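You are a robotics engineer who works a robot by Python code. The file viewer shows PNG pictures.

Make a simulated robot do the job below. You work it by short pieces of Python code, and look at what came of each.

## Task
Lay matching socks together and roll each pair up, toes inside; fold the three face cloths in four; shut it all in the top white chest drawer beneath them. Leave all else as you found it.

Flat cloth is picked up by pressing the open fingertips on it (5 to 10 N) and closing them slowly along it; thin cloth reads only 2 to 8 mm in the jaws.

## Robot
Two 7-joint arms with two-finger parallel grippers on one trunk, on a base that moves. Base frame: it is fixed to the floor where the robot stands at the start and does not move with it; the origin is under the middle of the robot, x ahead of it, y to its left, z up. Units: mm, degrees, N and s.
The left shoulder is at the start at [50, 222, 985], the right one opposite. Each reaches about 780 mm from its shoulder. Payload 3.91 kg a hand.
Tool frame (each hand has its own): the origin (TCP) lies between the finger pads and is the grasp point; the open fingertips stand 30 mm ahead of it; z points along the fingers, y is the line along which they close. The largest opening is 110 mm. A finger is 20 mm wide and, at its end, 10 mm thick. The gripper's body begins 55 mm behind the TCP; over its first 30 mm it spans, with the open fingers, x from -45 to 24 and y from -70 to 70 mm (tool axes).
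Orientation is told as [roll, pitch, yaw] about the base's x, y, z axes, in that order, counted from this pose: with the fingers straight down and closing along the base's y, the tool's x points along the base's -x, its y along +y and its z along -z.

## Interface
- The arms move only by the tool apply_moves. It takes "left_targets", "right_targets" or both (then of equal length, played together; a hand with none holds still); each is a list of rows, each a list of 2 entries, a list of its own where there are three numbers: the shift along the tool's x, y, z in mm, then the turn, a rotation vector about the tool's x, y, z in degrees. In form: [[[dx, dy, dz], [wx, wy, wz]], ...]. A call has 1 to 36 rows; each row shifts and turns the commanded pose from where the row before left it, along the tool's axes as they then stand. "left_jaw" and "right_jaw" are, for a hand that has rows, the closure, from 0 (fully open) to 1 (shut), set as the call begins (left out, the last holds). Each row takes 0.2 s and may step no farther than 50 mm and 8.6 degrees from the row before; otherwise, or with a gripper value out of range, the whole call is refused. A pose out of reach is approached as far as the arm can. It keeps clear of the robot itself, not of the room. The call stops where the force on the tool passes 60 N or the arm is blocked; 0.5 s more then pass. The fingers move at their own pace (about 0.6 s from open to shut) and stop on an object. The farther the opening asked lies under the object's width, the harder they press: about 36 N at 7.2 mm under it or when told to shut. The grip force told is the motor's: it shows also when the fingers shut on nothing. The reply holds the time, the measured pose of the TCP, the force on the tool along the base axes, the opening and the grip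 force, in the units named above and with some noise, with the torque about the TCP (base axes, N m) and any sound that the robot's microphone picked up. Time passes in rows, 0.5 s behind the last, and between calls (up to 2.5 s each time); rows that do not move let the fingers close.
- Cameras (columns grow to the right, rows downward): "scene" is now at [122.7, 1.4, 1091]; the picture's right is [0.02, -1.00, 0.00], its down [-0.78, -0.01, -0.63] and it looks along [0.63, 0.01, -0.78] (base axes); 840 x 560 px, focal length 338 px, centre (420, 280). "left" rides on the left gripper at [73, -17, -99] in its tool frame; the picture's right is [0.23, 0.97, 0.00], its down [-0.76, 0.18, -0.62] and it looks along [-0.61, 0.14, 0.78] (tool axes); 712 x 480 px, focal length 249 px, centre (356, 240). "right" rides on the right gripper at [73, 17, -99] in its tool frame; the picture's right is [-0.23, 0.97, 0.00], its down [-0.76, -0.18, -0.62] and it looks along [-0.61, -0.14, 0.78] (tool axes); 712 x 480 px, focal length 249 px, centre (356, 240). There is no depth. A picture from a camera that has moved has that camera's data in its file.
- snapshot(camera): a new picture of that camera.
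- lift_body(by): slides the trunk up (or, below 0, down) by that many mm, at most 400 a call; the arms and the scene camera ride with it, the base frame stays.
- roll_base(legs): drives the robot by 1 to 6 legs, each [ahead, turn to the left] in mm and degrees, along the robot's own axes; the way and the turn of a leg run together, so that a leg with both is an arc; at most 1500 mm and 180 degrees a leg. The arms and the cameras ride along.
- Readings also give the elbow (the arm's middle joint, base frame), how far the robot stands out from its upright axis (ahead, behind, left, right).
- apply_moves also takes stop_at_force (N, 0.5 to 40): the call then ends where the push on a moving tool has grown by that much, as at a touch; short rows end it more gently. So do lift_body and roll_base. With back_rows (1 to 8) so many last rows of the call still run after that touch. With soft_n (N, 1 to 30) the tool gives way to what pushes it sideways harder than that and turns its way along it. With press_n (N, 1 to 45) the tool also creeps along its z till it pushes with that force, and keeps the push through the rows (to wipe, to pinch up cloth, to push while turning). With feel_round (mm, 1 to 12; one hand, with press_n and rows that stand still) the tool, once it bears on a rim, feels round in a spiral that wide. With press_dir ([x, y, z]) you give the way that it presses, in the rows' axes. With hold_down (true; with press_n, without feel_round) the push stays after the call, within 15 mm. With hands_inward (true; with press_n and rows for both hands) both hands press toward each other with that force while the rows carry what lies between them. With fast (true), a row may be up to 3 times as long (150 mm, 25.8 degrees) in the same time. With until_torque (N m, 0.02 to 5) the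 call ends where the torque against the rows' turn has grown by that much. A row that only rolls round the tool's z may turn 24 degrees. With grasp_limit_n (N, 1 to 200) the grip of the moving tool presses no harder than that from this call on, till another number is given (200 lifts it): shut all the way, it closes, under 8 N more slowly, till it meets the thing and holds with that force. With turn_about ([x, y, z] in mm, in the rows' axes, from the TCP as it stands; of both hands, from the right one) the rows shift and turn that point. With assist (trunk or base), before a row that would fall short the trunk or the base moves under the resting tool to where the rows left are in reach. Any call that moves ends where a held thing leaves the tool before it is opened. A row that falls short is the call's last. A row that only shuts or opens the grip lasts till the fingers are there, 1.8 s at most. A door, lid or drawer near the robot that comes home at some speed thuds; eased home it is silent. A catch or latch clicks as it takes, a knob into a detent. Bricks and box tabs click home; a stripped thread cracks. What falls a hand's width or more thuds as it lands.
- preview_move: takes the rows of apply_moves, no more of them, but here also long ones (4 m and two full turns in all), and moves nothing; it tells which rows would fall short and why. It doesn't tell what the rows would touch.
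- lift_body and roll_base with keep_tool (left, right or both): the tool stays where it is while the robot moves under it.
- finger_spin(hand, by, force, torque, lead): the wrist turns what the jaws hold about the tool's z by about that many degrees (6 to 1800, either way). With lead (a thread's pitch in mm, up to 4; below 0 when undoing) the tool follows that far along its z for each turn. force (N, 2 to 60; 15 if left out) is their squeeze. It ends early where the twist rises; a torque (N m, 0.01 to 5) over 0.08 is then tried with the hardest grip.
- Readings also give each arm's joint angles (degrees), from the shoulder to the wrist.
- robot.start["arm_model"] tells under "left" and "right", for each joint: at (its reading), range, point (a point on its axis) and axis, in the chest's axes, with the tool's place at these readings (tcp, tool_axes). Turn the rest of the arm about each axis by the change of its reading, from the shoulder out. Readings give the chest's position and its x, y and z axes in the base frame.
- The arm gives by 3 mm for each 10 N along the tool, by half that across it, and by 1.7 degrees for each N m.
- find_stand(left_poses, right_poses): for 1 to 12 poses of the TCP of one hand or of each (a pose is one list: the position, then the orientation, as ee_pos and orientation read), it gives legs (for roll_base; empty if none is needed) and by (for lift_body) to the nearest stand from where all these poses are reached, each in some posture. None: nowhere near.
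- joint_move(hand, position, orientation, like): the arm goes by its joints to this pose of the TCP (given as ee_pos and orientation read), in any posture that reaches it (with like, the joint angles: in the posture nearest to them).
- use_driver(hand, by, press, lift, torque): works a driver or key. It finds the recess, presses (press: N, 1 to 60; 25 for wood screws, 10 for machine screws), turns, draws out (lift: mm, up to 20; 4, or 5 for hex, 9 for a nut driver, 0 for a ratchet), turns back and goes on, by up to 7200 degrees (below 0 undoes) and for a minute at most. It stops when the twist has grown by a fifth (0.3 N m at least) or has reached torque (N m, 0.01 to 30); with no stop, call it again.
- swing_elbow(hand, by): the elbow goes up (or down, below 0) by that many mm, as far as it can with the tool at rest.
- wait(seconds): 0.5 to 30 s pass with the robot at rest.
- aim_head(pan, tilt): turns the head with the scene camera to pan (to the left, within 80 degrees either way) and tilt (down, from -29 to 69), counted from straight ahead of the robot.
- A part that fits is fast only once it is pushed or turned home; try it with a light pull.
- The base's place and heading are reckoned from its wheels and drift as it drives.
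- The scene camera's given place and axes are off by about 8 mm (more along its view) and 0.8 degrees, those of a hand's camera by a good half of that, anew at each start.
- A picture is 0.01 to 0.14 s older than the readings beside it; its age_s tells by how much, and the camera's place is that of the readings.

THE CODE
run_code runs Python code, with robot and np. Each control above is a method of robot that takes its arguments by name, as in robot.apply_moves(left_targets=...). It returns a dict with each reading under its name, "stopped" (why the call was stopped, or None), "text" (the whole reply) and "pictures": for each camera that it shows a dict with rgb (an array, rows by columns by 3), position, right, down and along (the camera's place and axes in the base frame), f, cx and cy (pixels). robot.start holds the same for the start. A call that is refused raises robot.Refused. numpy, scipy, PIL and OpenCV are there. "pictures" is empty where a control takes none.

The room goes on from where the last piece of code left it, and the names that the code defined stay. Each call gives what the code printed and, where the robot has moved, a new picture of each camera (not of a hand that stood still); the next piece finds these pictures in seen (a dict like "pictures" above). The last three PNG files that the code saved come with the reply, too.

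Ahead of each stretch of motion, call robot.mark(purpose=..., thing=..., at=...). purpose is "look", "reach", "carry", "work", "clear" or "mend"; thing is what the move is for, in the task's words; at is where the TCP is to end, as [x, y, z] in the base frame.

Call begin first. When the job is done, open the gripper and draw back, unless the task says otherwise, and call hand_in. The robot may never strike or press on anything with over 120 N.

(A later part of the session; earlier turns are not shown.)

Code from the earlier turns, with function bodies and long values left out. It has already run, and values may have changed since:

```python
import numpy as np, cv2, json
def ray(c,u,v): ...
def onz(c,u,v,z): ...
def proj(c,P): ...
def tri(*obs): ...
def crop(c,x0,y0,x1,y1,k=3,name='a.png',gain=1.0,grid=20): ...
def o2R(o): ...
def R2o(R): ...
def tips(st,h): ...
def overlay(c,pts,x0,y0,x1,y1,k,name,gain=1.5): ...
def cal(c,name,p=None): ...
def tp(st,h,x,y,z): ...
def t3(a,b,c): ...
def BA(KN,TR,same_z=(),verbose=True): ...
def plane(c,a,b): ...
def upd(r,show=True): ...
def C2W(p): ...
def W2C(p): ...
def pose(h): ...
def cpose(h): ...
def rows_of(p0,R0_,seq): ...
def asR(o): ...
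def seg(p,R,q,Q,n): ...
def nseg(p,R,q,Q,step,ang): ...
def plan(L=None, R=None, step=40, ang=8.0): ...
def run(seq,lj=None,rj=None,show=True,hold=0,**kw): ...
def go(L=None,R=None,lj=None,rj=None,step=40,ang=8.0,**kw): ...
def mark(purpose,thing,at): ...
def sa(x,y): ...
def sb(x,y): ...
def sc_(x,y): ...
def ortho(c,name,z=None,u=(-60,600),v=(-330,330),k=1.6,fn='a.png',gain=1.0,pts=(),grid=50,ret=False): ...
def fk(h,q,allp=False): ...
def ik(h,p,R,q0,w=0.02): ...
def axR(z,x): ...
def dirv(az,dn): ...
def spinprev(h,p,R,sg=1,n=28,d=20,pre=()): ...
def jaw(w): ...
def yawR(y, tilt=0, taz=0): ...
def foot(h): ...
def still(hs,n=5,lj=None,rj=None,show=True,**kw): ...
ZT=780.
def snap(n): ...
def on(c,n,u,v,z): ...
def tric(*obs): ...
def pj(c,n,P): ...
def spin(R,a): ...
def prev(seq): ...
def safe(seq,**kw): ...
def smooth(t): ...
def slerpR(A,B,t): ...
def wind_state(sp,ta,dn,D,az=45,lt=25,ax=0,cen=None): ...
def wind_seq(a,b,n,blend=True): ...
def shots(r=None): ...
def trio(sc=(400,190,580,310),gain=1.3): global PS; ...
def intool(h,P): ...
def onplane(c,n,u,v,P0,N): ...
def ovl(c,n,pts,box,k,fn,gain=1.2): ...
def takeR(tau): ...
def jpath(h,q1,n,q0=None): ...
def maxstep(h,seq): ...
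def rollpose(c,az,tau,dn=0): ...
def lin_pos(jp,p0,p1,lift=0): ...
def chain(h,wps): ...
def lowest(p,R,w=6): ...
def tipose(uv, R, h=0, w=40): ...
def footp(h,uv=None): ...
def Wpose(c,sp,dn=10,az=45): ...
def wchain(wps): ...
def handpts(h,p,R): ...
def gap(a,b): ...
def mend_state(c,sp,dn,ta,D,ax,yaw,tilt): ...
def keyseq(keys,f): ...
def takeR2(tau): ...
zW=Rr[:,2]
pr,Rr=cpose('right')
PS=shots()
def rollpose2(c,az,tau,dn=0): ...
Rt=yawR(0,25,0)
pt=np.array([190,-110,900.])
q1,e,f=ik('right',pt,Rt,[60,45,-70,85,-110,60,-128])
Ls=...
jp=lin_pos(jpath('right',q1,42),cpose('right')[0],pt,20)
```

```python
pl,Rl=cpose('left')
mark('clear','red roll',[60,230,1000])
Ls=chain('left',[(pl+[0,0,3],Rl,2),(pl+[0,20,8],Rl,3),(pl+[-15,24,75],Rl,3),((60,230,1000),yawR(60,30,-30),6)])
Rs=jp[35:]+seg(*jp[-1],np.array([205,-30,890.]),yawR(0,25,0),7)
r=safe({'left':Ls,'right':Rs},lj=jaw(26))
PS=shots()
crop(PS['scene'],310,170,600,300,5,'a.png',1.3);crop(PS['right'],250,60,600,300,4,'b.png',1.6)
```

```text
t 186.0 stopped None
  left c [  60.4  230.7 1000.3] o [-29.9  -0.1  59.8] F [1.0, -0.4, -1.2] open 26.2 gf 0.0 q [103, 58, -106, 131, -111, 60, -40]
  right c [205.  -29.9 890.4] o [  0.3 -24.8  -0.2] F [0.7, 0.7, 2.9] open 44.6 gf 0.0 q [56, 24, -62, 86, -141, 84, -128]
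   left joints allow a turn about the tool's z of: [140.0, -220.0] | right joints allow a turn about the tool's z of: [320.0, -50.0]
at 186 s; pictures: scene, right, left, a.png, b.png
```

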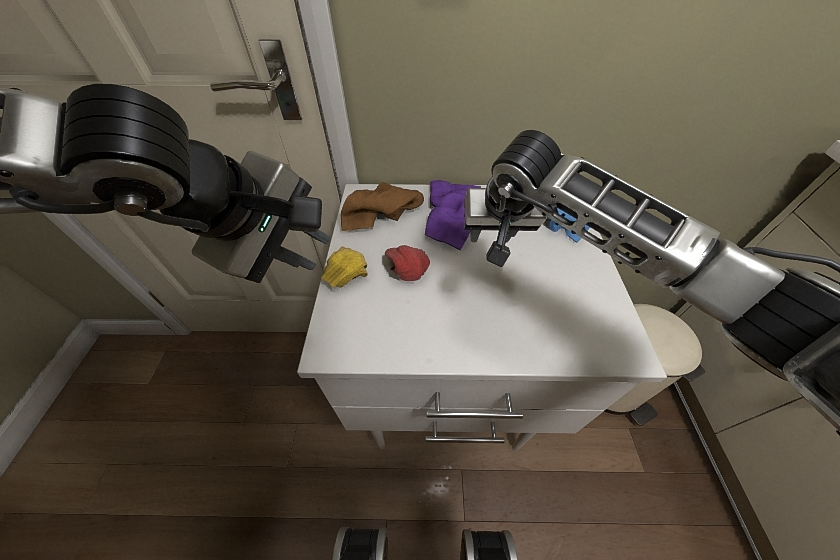

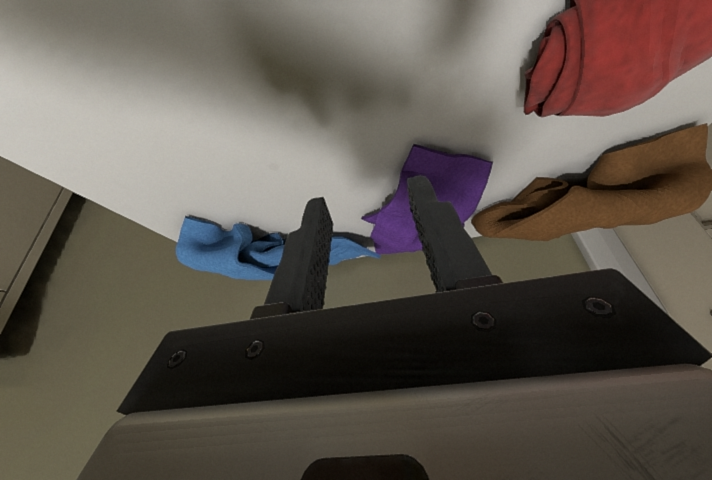

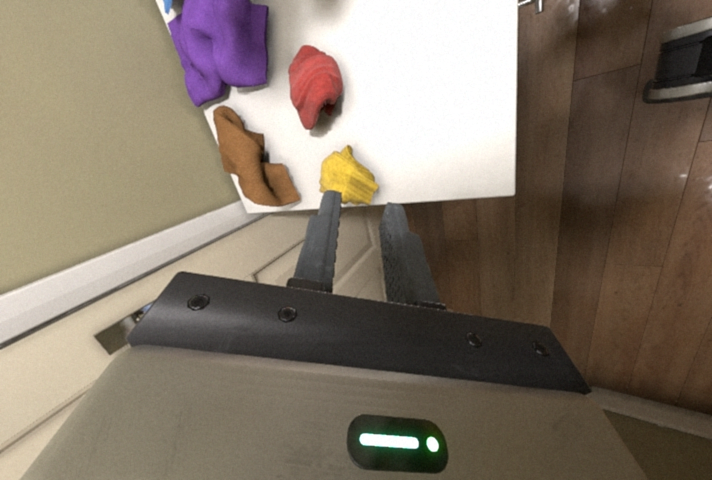

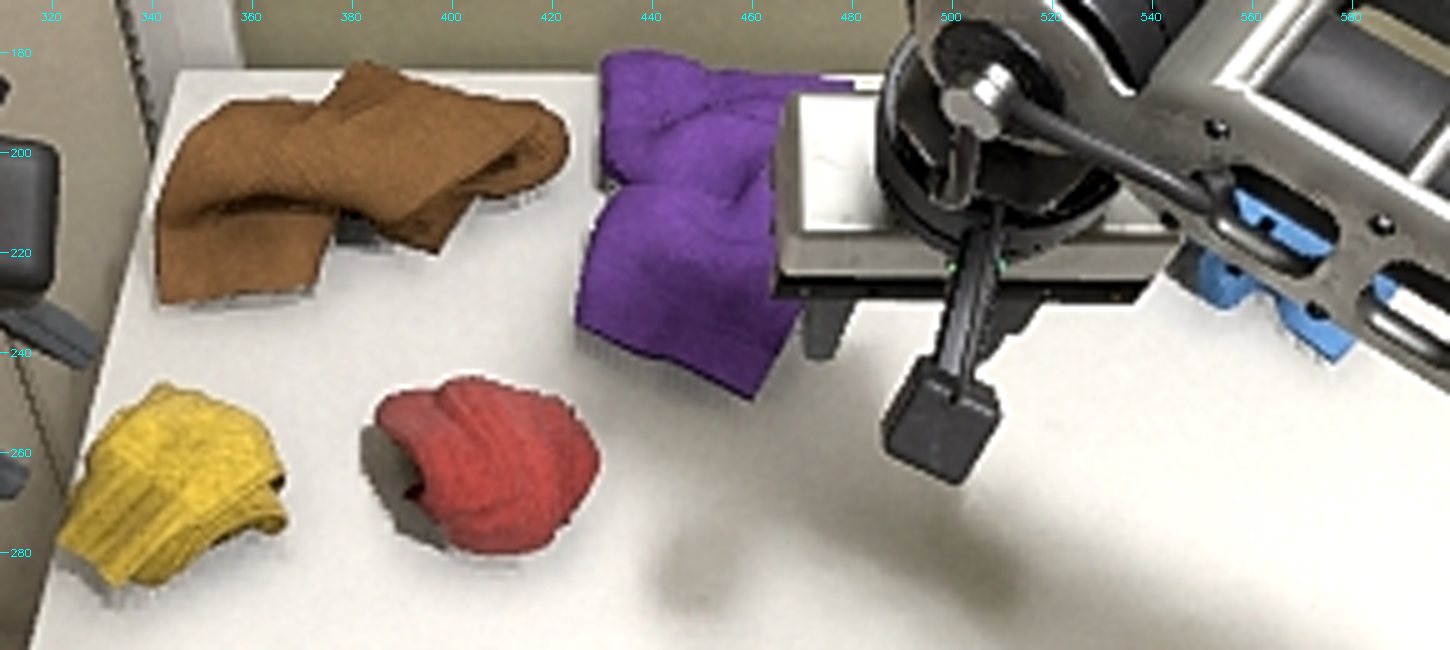

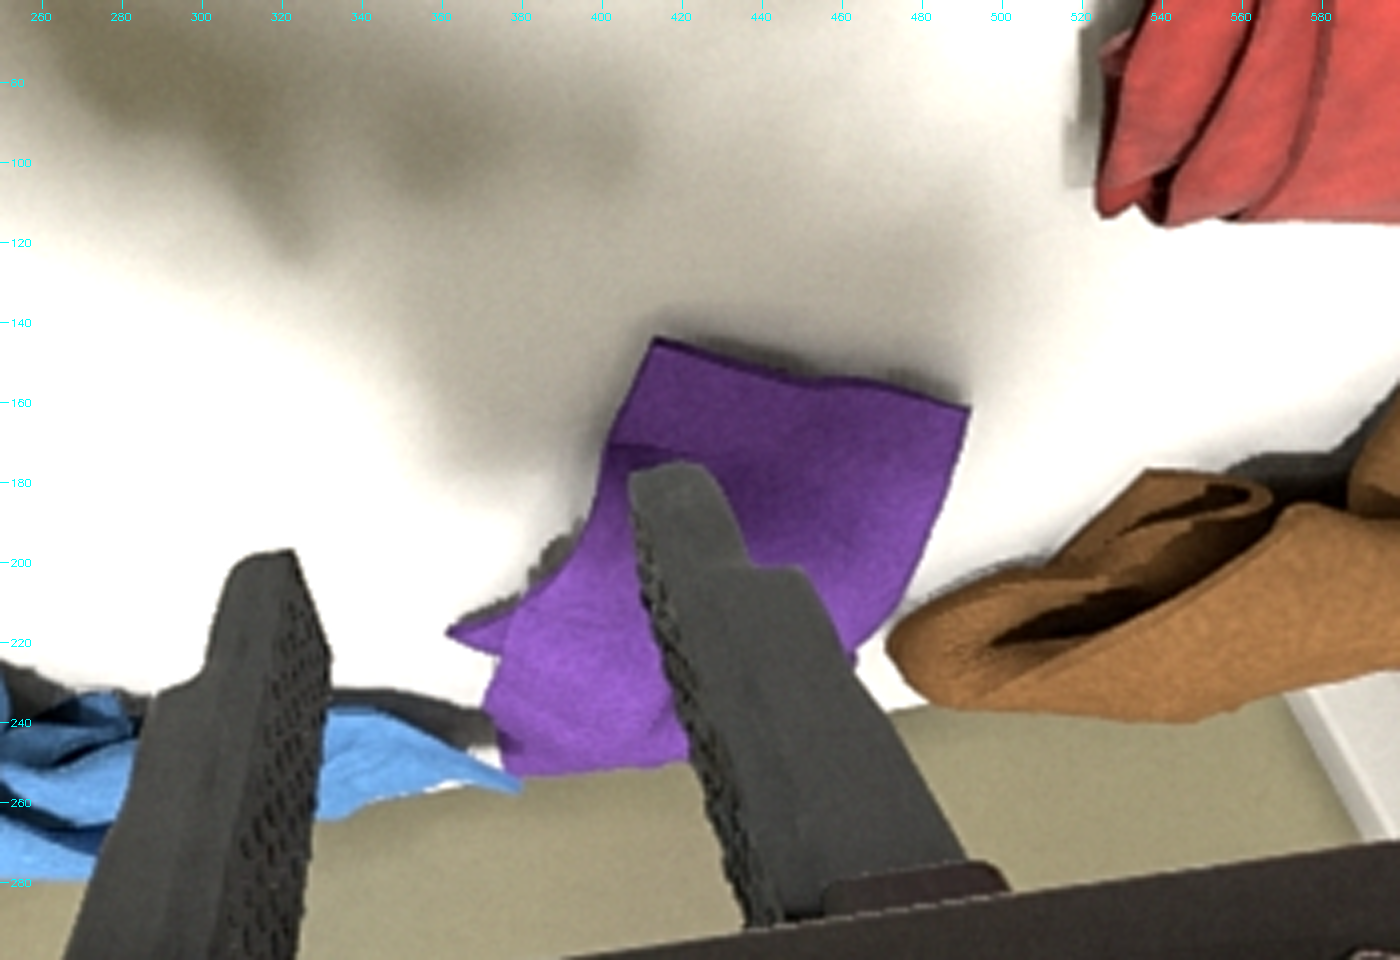

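```python
print(tric((PS['scene'],'scene',460.3,249.5),(PS['right'],'right',413.5,145)),tric((PS['scene'],'scene',425.5,234.5),(PS['right'],'right',492,162)))
ortho(PS['right'],'right',u=(230,400),v=(-70,110),k=4,fn='b.png',z=ZT+5,gain=1.5,grid=25)
```

```text
(array([270.4,  13. , 776.4]), [0.2, 0.2]) (array([307.4,  85.5, 783.8]), [0.4, 0.4])
at 186 s; pictures: b.png
```

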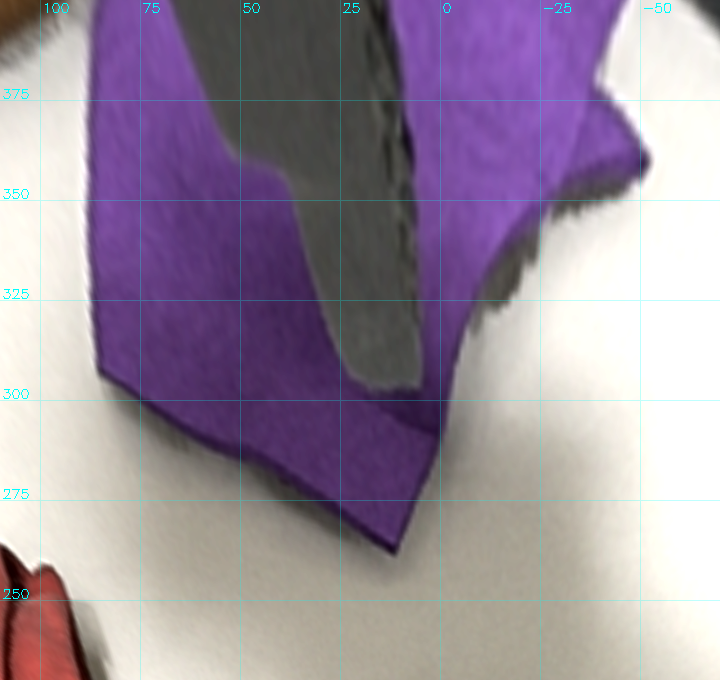

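```python
def pinch(h,n=6,lim=25,**kw):
    still([h],4,press_n=n,show=False,**kw)
    return still([h],5,press_n=n,grasp_limit_n=lim,**{('lj' if h=='left' else 'rj'):1},**kw)
def vdir(h): return [float(x) for x in cpose(h)[1].T@np.array([0,0,-1.])]
Rg=yawR(20,25,20);uv=(288,20.5)
mark('reach','corner of the purple face cloth',tipose(uv,Rg)[0])
r=safe(plan(R=[tipose(uv,Rg,40),tipose(uv,Rg,7)+(18,)]),rj=jaw(30),show=False)
r=pinch('right',7,press_dir=vdir('right'))
```

```text
t 194.4 stopped None
  left c [  60.3  230.6 1000.3] o [-29.9  -0.1  59.9] F [0.9, -0.3, -1.5] open 26.2 gf 0.0 q [103, 58, -106, 131, -111, 61, -40]
  right c [276.1  16.7 814.5] o [  0.  -25.6  20. ] F [2.1, -0.6, 7.3] open 0.0 gf 12.3 q [60, 8, -65, 48, -133, 59, -162]
   left_mean force: [0.97, -0.34, -1.5] | right_mean force: [2.11, -0.66, 7.29] | right joints allow a turn about the tool's z of: [350.0, -10.0]
at 194 s; pictures: scene, right
```

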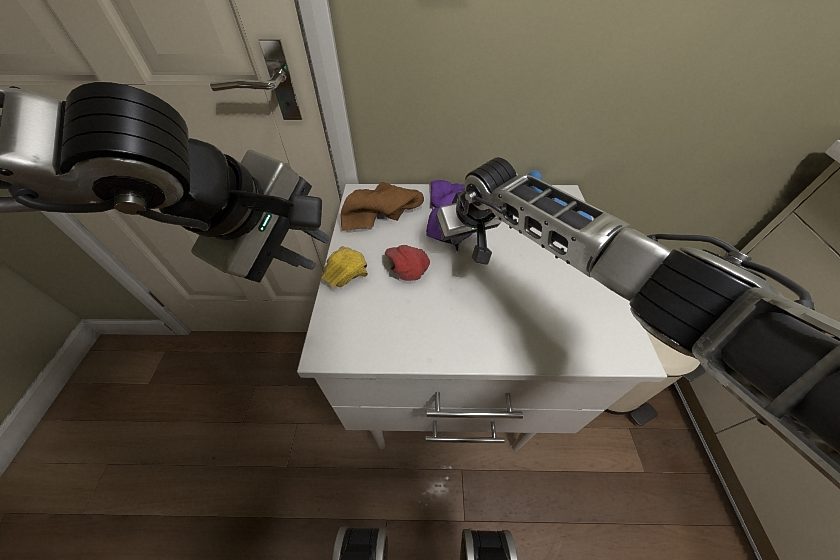

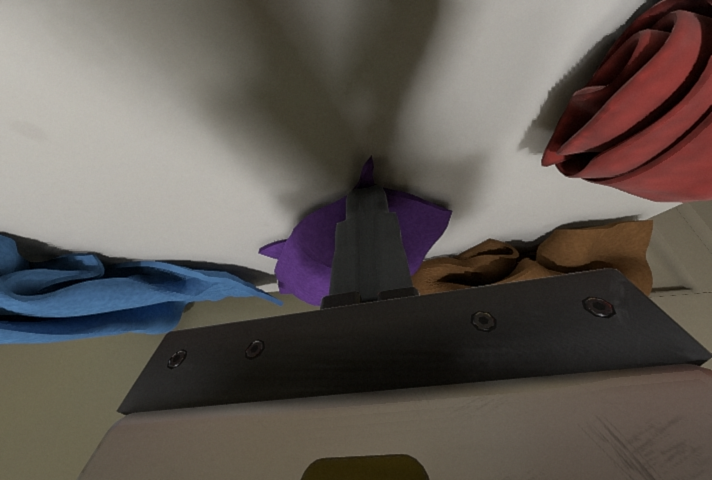

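```python
mark('work','purple face cloth',[130,-60,1190])
pr,Rr=cpose('right')
r=go(R=[(pr+[0,0,70],Rr,20)])
```

```text
t 195.7 stopped None
  left c [  60.7  230.6 1000.1] o [-29.9  -0.1  59.9] F [1.0, -1.2, -1.3] open 26.2 gf 0.0 q [103, 58, -106, 131, -111, 61, -40]
  right c [275.9  16.3 882.2] o [  0.1 -25.3  20. ] F [1.2, 0.8, 2.8] open 0.0 gf 11.7 q [64, 11, -64, 58, -131, 69, -159]
   right joints allow a turn about the tool's z of: [350.0, -20.0]
at 196 s; pictures: scene, right
```

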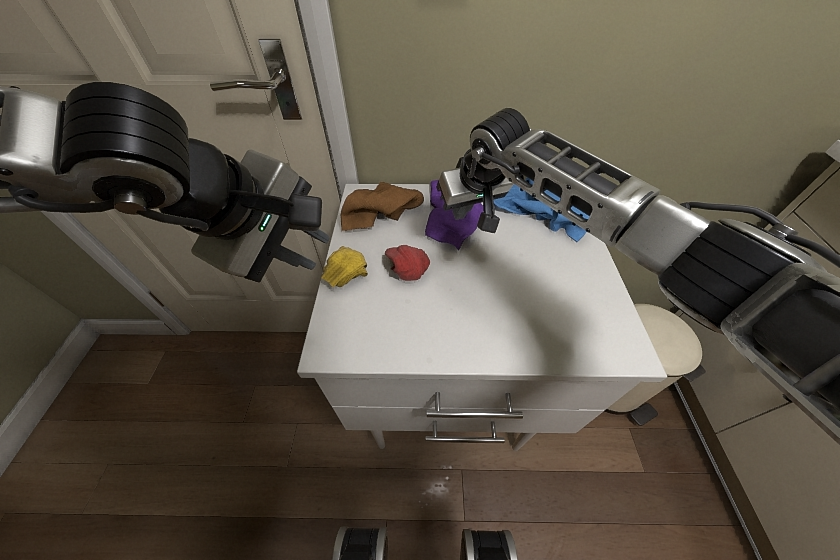

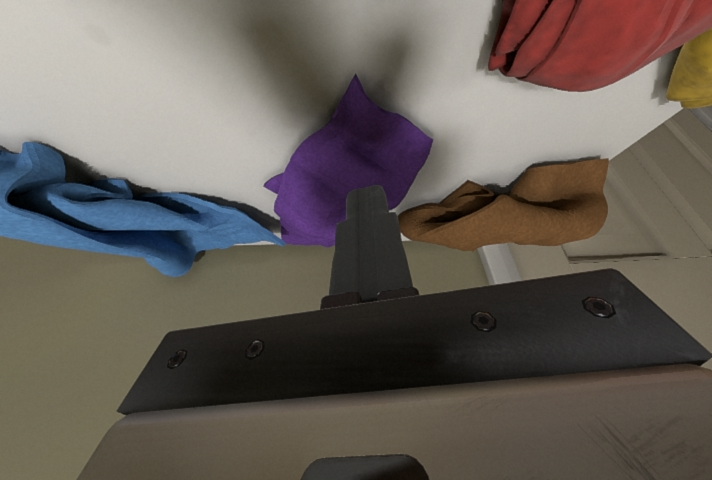

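```python
PS=shots()
ortho(PS['right'],'right',u=(230,400),v=(-70,110),k=4,fn='b.png',z=ZT+5,gain=1.7,grid=25)
crop(PS['left'],150,0,330,130,6,'c.png',1.3);crop(PS['scene'],410,170,510,270,8,'a.png',1.5)
```

```text
at 196 s; pictures: b.png, c.png, a.png
```

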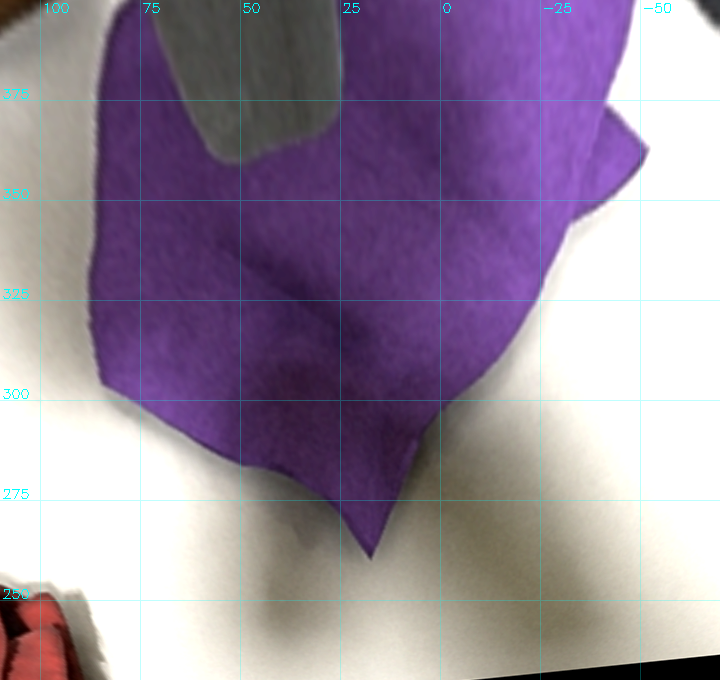

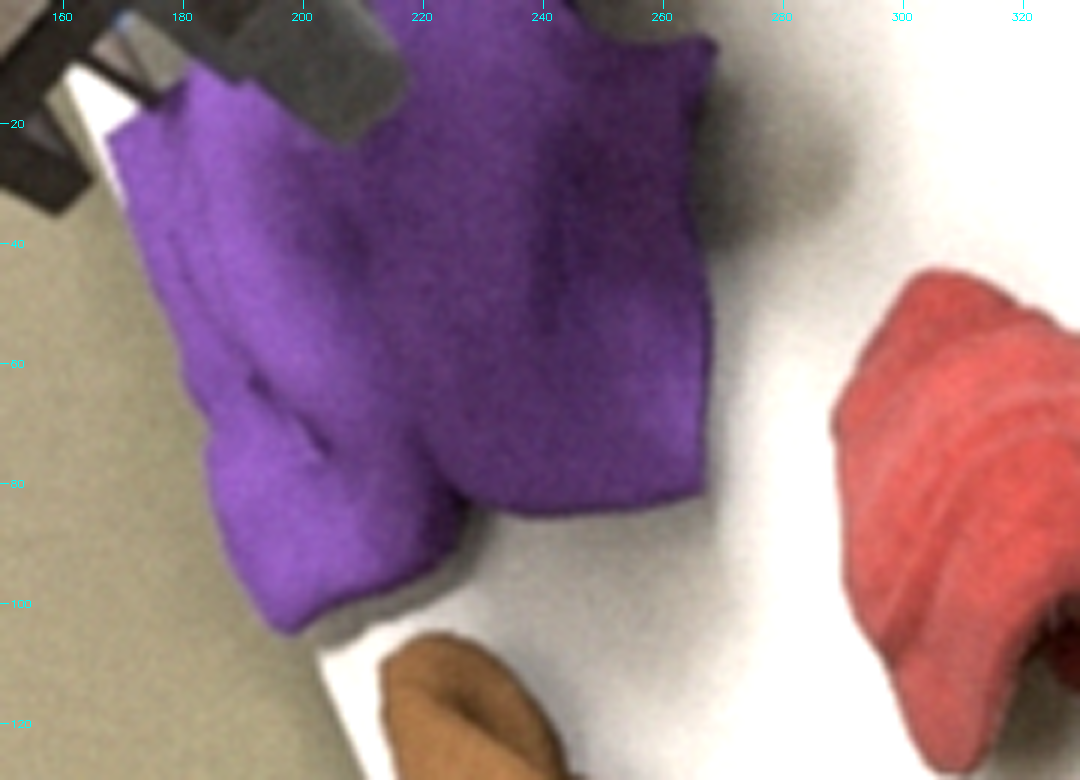

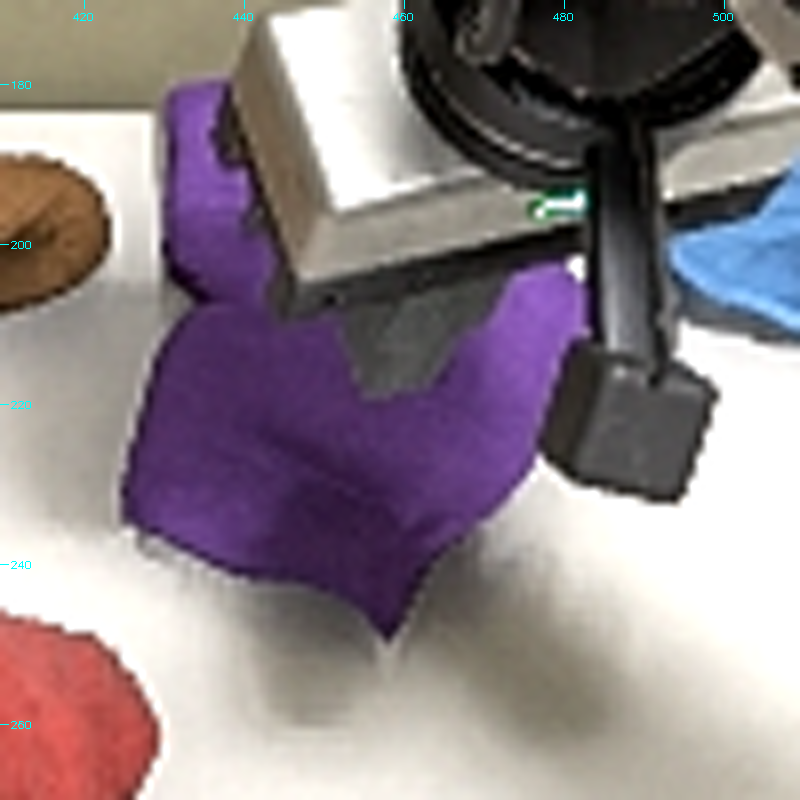

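```python
Rg=yawR(14,25,16);uv=(306,32)
mark('mend','corner of the purple face cloth',tipose(uv,Rg)[0])
r=safe(plan(R=[tipose(uv,Rg,40,56),tipose(uv,Rg,9,56)+(16,)]),rj=jaw(58),show=False)
r=pinch('right',7,press_dir=vdir('right'))
```

```text
t 200.7 stopped None
  left c [  60.3  230.7 1000.2] o [-29.9  -0.1  59.9] F [1.2, -1.0, -1.0] open 26.2 gf 0.1 q [103, 58, -106, 131, -111, 61, -40]
  right c [294.6  29.  814.4] o [  0.9 -25.2  14. ] F [1.1, 2.2, 6.1] open 4.8 gf 22.0 q [63, 0, -66, 34, -132, 56, -160]
   left_mean force: [1.23, -1.02, -1.05] | right_mean force: [1.16, 2.09, 6.72] | right joints allow a turn about the tool's z of: [340.0, -10.0]
at 201 s; pictures: scene, right
```

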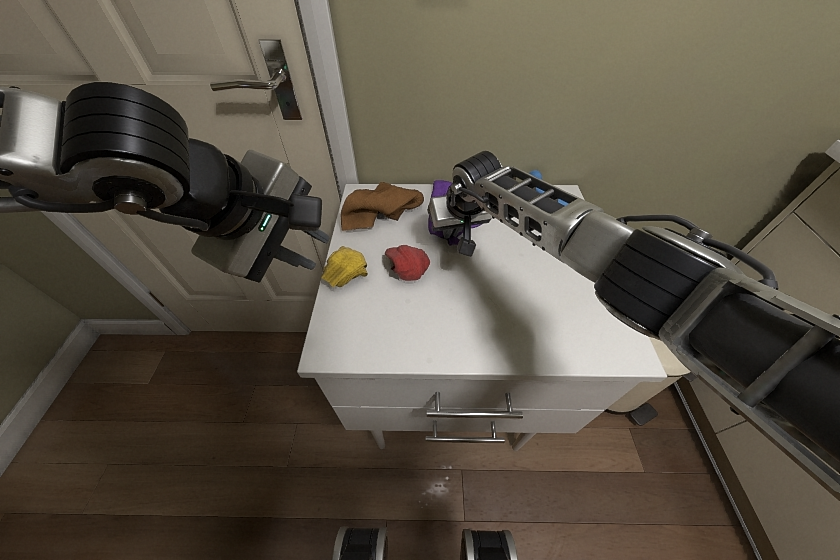

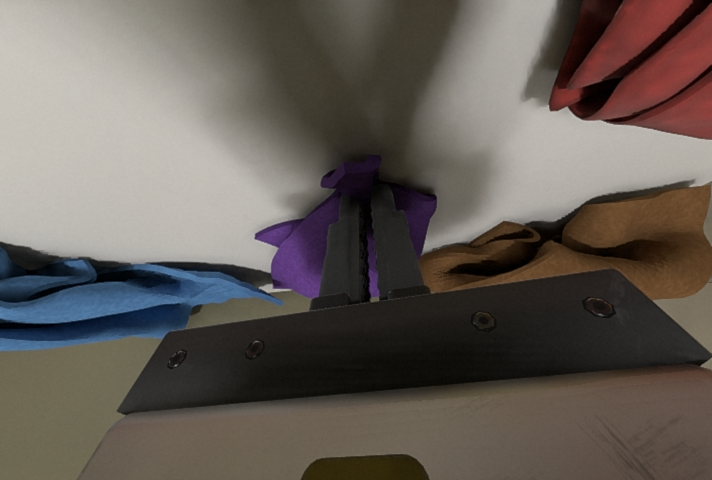

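```python
mark('work','purple face cloth',[110,-70,1180])
pr,Rr=cpose('right')
r=safe(plan(R=[((295,10,930),Rr,25),((255,-30,1080),yawR(10,35,16),30),((110,-70,1180),yawR(10,35,25),30)]),hold=3)
```

```text
t 205.2 stopped None
  left c [  60.3  230.5 1000. ] o [-29.9  -0.1  59.8] F [1.5, -1.7, -0.9] open 26.2 gf 0.0 q [103, 58, -106, 131, -111, 61, -40]
  right c [ 111.3  -68.4 1177.1] o [  9.7 -33.3   6.8] F [1.3, 1.8, -0.1] open 4.8 gf 22.4 q [85, 42, -50, 113, -104, 100, -127]
   left_mean force: [1.37, -1.57, -0.96] | right_mean force: [0.8, 1.95, -0.14] | right joints allow a turn about the tool's z of: [300.0, -40.0]
at 205 s; pictures: scene, right
```

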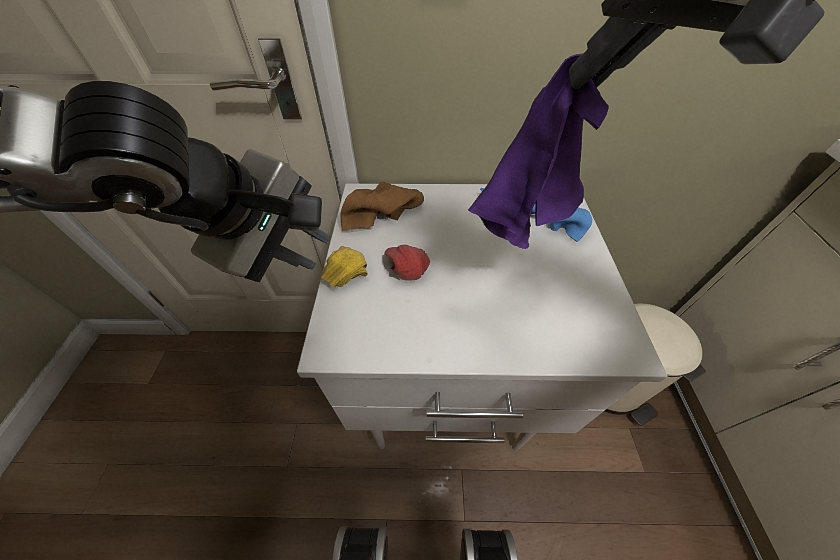

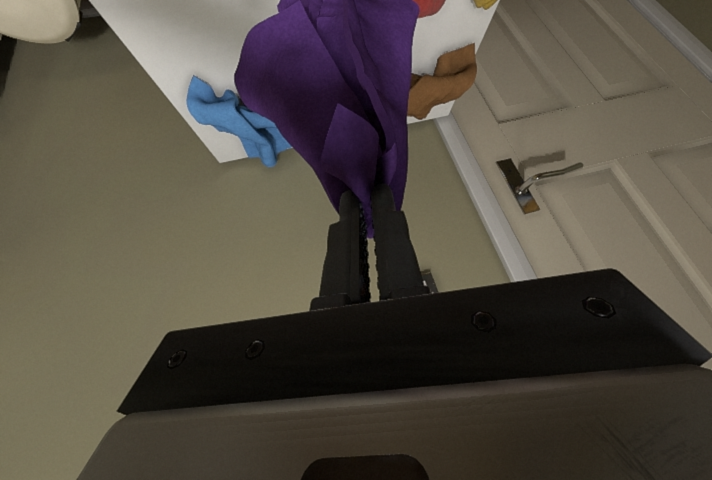

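```python
PS=shots()
crop(PS['scene'],450,40,630,260,5,'a.png',1.9);crop(PS['right'],220,0,440,250,4,'b.png',2.2);crop(PS['left'],0,0,712,300,2,'c.png',1.2)
```

```text
at 208 s; pictures: a.png, b.png, c.png
```

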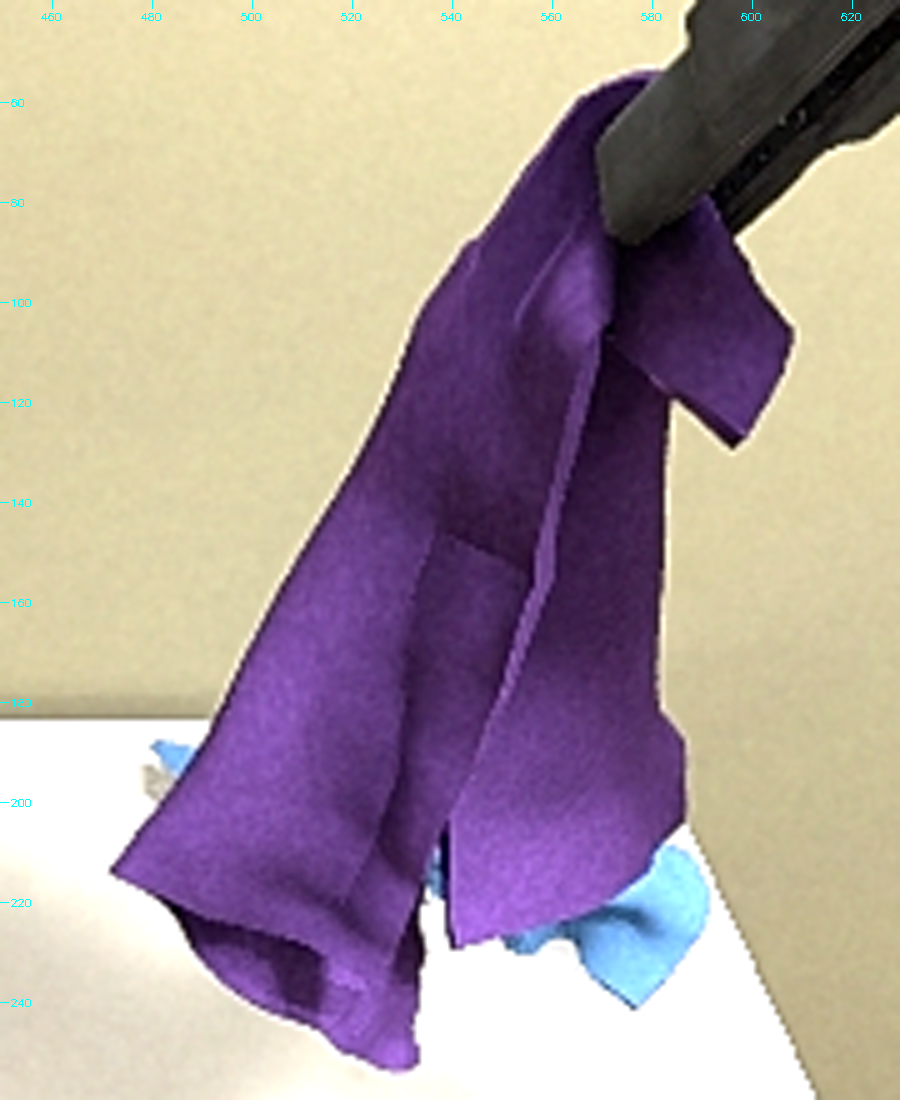

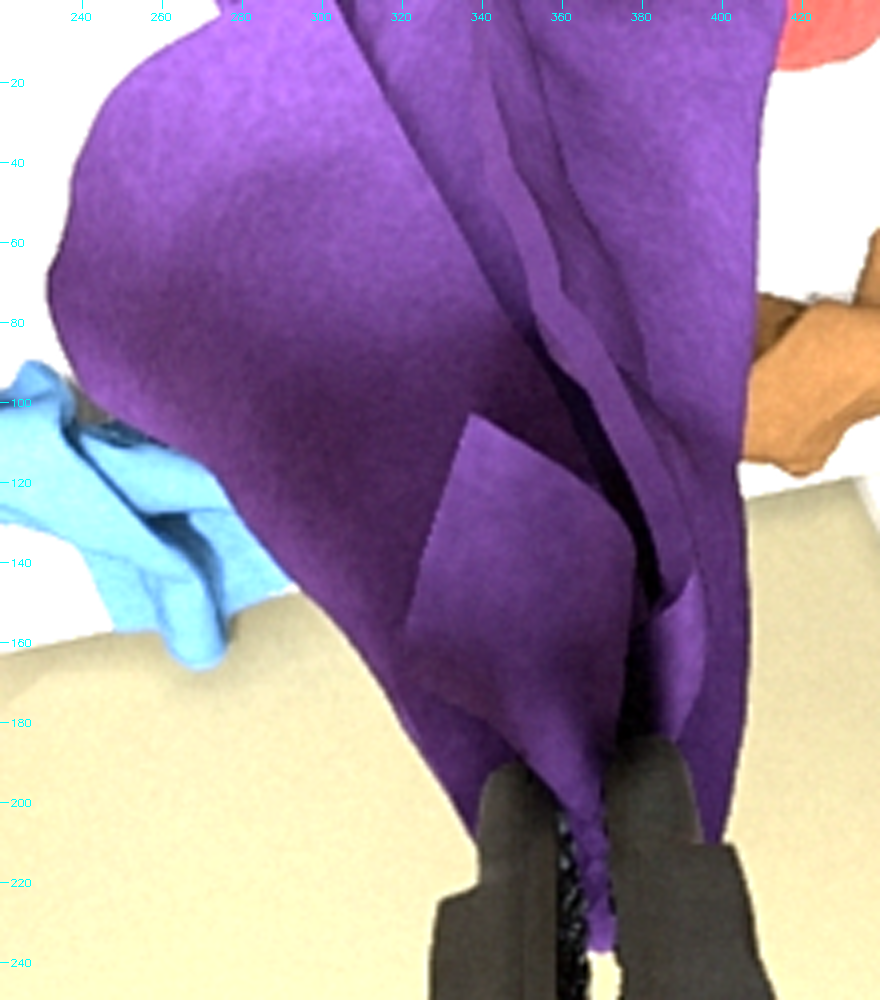

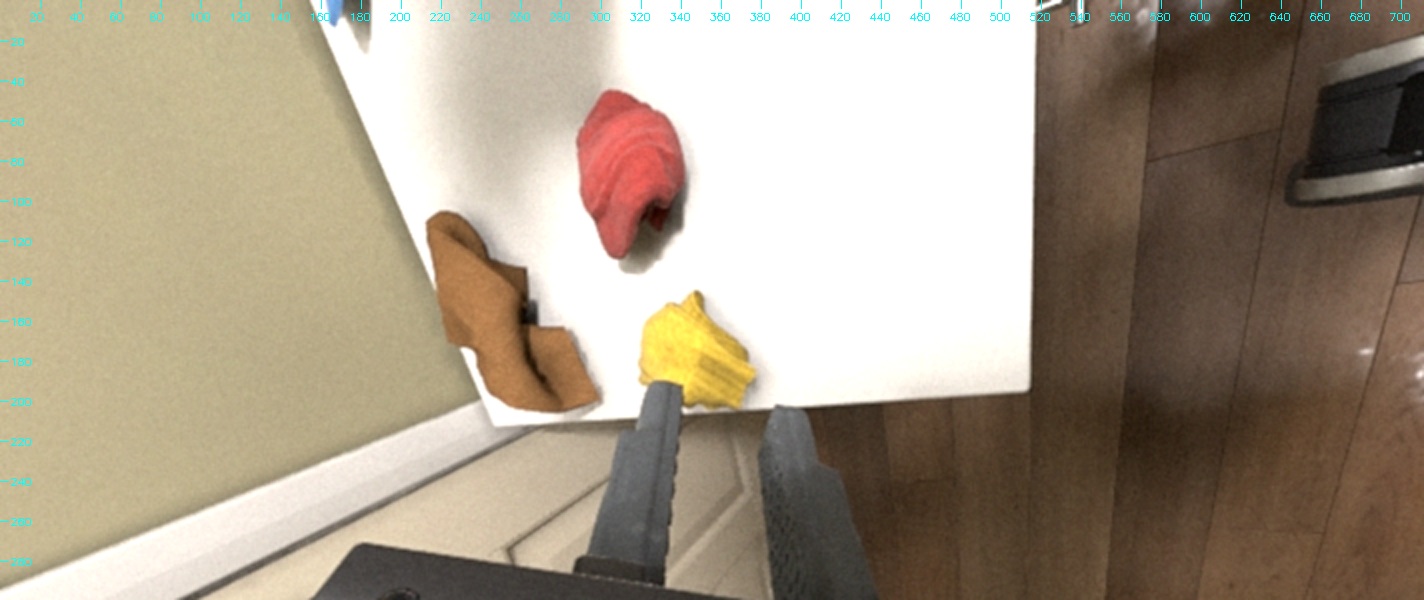

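```python
RL=axR(dirv(-60,8),[0,0,1]);mark('reach','second corner of the purple face cloth',[30,100,965])
r=safe(plan(L=[((30,100,965),RL)]),lj=jaw(40))
PS=shots()
crop(PS['scene'],450,100,610,270,5,'a.png',1.9);crop(PS['left'],200,0,560,280,3,'c.png',1.5)
```

```text
t 210.8 stopped None
  left c [ 30.9 100.7 965.7] o [  1.   82.2 121.2] F [2.8, -1.1, -0.5] open 40.1 gf 0.0 q [24, 49, -58, 126, -154, 12, 20]
  right c [ 111.2  -68.4 1177. ] o [  9.7 -33.3   6.8] F [0.5, 2.3, -0.4] open 4.8 gf 22.0 q [85, 42, -50, 114, -104, 100, -126]
   left joints allow a turn about the tool's z of: [200.0, -220.0]
at 211 s; pictures: scene, left, a.png, c.png
```

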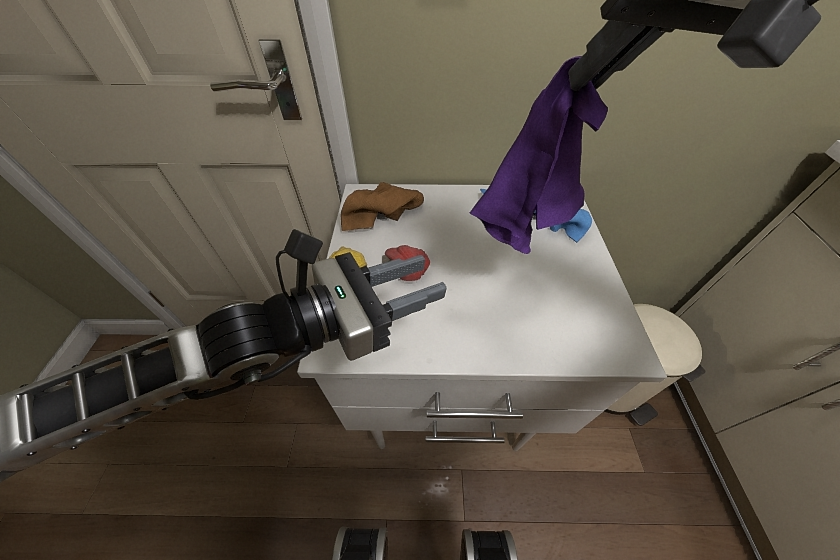

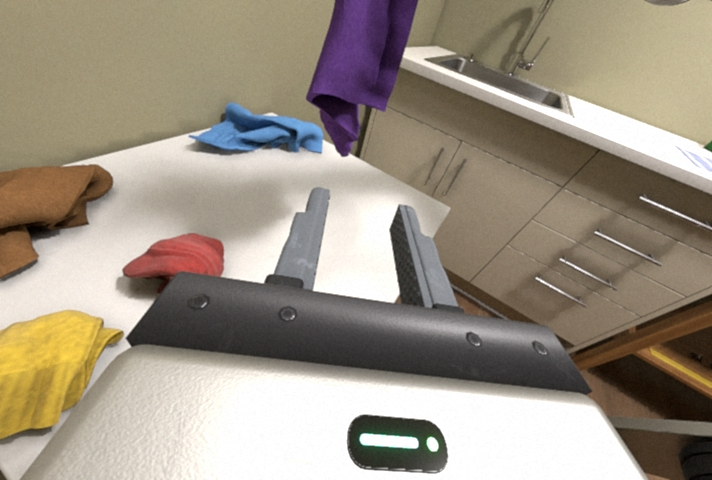

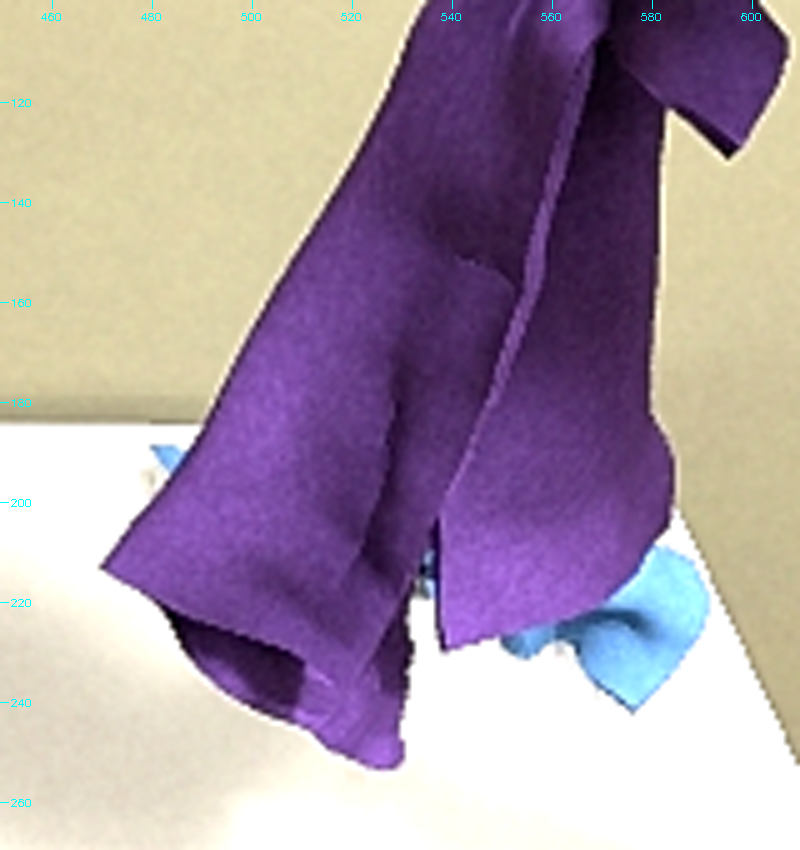

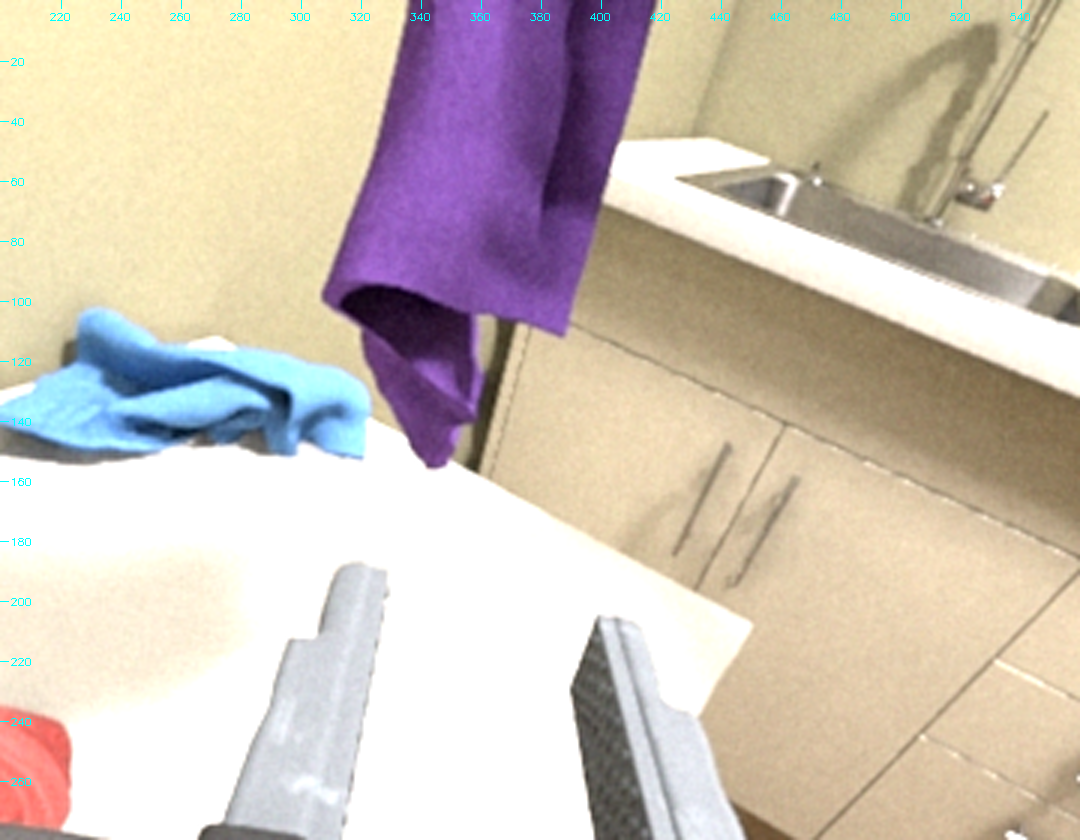

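```python
Sx,Lx=PS['scene'],PS['left']
for nm,a,b in[('fold',(470,213),(308,99)),('c1',(520,239),(388.5,112)),('low',(527,254),(345,156)),('c2',(539,230),(388.5,112))]:
    print(nm,tric((Sx,'scene',*a),(Lx,'left',*b)))
pr,Rr=cpose('right');print('grip',pr+25*Rr[:,2])
# epipolar line of left corner in scene
o,d=ray(cal(Lx,'left'),388.5,112)
pts=[W2C(o+d*t) for t in range(200,340,10)]
ovl(Sx,'scene',pts,(450,170,600,270),7,'a.png',1.9)
for t,p in zip(range(200,340,10),pts):print(t,p,pj(Sx,'scene',p))
```

```text
fold (array([129.4,  26.2, 989. ]), [0.4, 0.4])
c1 (array([ 88.4, -34.1, 983.4]), [0.9, 0.9])
low (array([140.4, -71.4, 903. ]), [1.9, 1.9])
c2 (array([102.9, -62.1, 978.2]), [4.5, 4.5])
grip [ 124.1  -62.6 1156.4]
200 [ 73.7   6.  997.2] [491.2 238.3]
210 [ 77.1  -3.  994.2] [497.8 238.1]
220 [ 80.6 -11.9 991.3] [504.4 237.9]
230 [ 84.  -20.8 988.4] [510.8 237.8]
240 [ 87.4 -29.8 985.5] [517.  237.6]
250 [ 90.8 -38.7 982.6] [523.2 237.4]
260 [ 94.3 -47.6 979.7] [529.2 237.2]
270 [ 97.7 -56.6 976.8] [535.1 237.1]
280 [101.1 -65.5 973.9] [540.9 236.9]
290 [104.5 -74.4 971. ] [546.6 236.8]
300 [108.  -83.4 968. ] [552.2 236.6]
310 [111.4 -92.3 965.1] [557.6 236.5]
320 [ 114.8 -101.2  962.2] [563.  236.3]
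330 [ 118.2 -110.2  959.3] [568.3 236.2]
at 211 s; pictures: a.png
```

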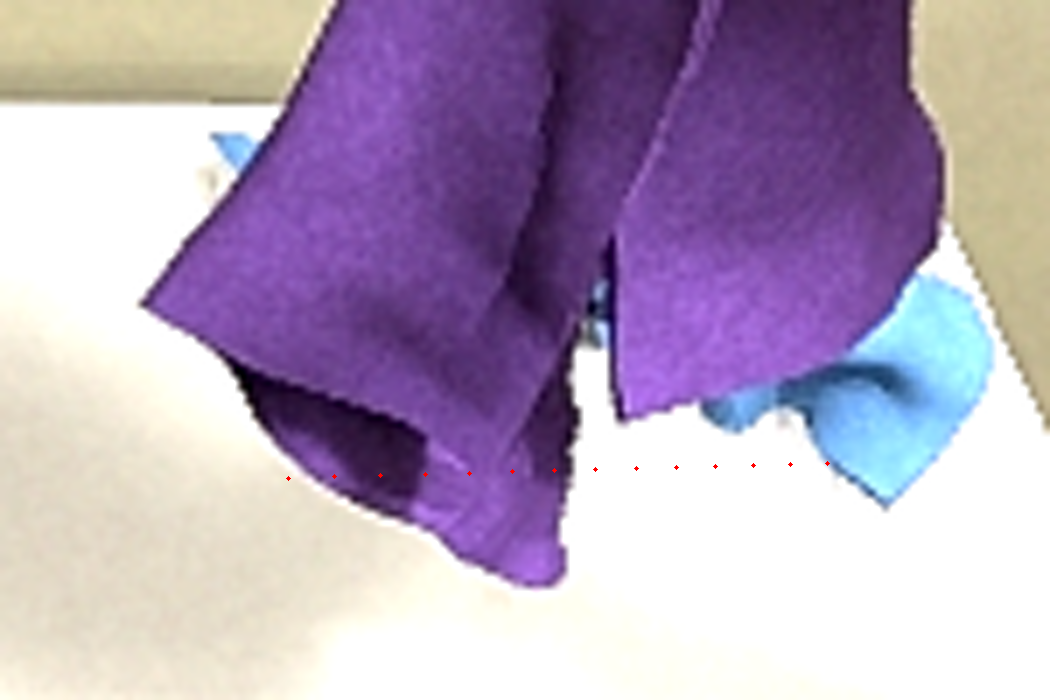

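```python
Rn=yawR(-80,22,45);g=np.array([80,-55,1156.])
RL=axR(dirv(-40,3),[0,0,1])
r=safe(plan(R=[(g-25*Rn[:,2],Rn)],L=[((25,55,992),RL)],ang=6),hold=4)
```

```text
PREVIEW: left hand would fall short: row 16 (row 16: the arm would meet the robot's body; short by 3.0 mm and 1.0 degrees; another posture of the arm reaches the last pose; with assist the robot looks for a place from which the rows are in reach)
Traceback (most recent call last):
  File "code71", line 4, in <module>
    r=safe(plan(R=[(g-25*Rn[:,2],Rn)],L=[((25,55,992),RL)],ang=6),hold=4)
  File "code21", line 13, in safe
    if not prev(seq): raise RuntimeError('preview fell short; nothing moved')
                      ^^^^^^^^^^^^^^^^^^^^^^^^^^^^^^^^^^^^^^^^^^^^^^^^^^^^^^^
RuntimeError: preview fell short; nothing moved
at 211 s; pictures: scene
```

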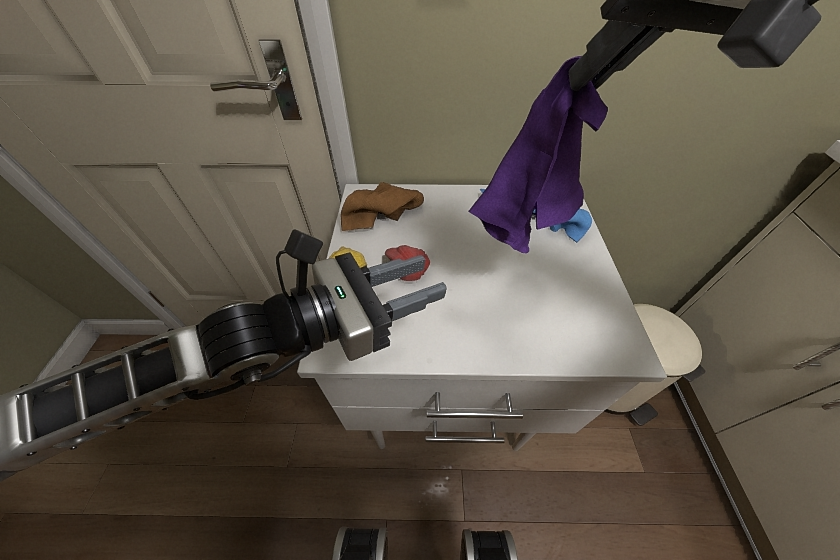

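```python
PS=shots()
crop(PS['scene'],440,80,640,290,4,'a.png',1.9);crop(PS['left'],220,0,500,260,3,'c.png',1.5)
```

```text
at 211 s; pictures: a.png, c.png
```

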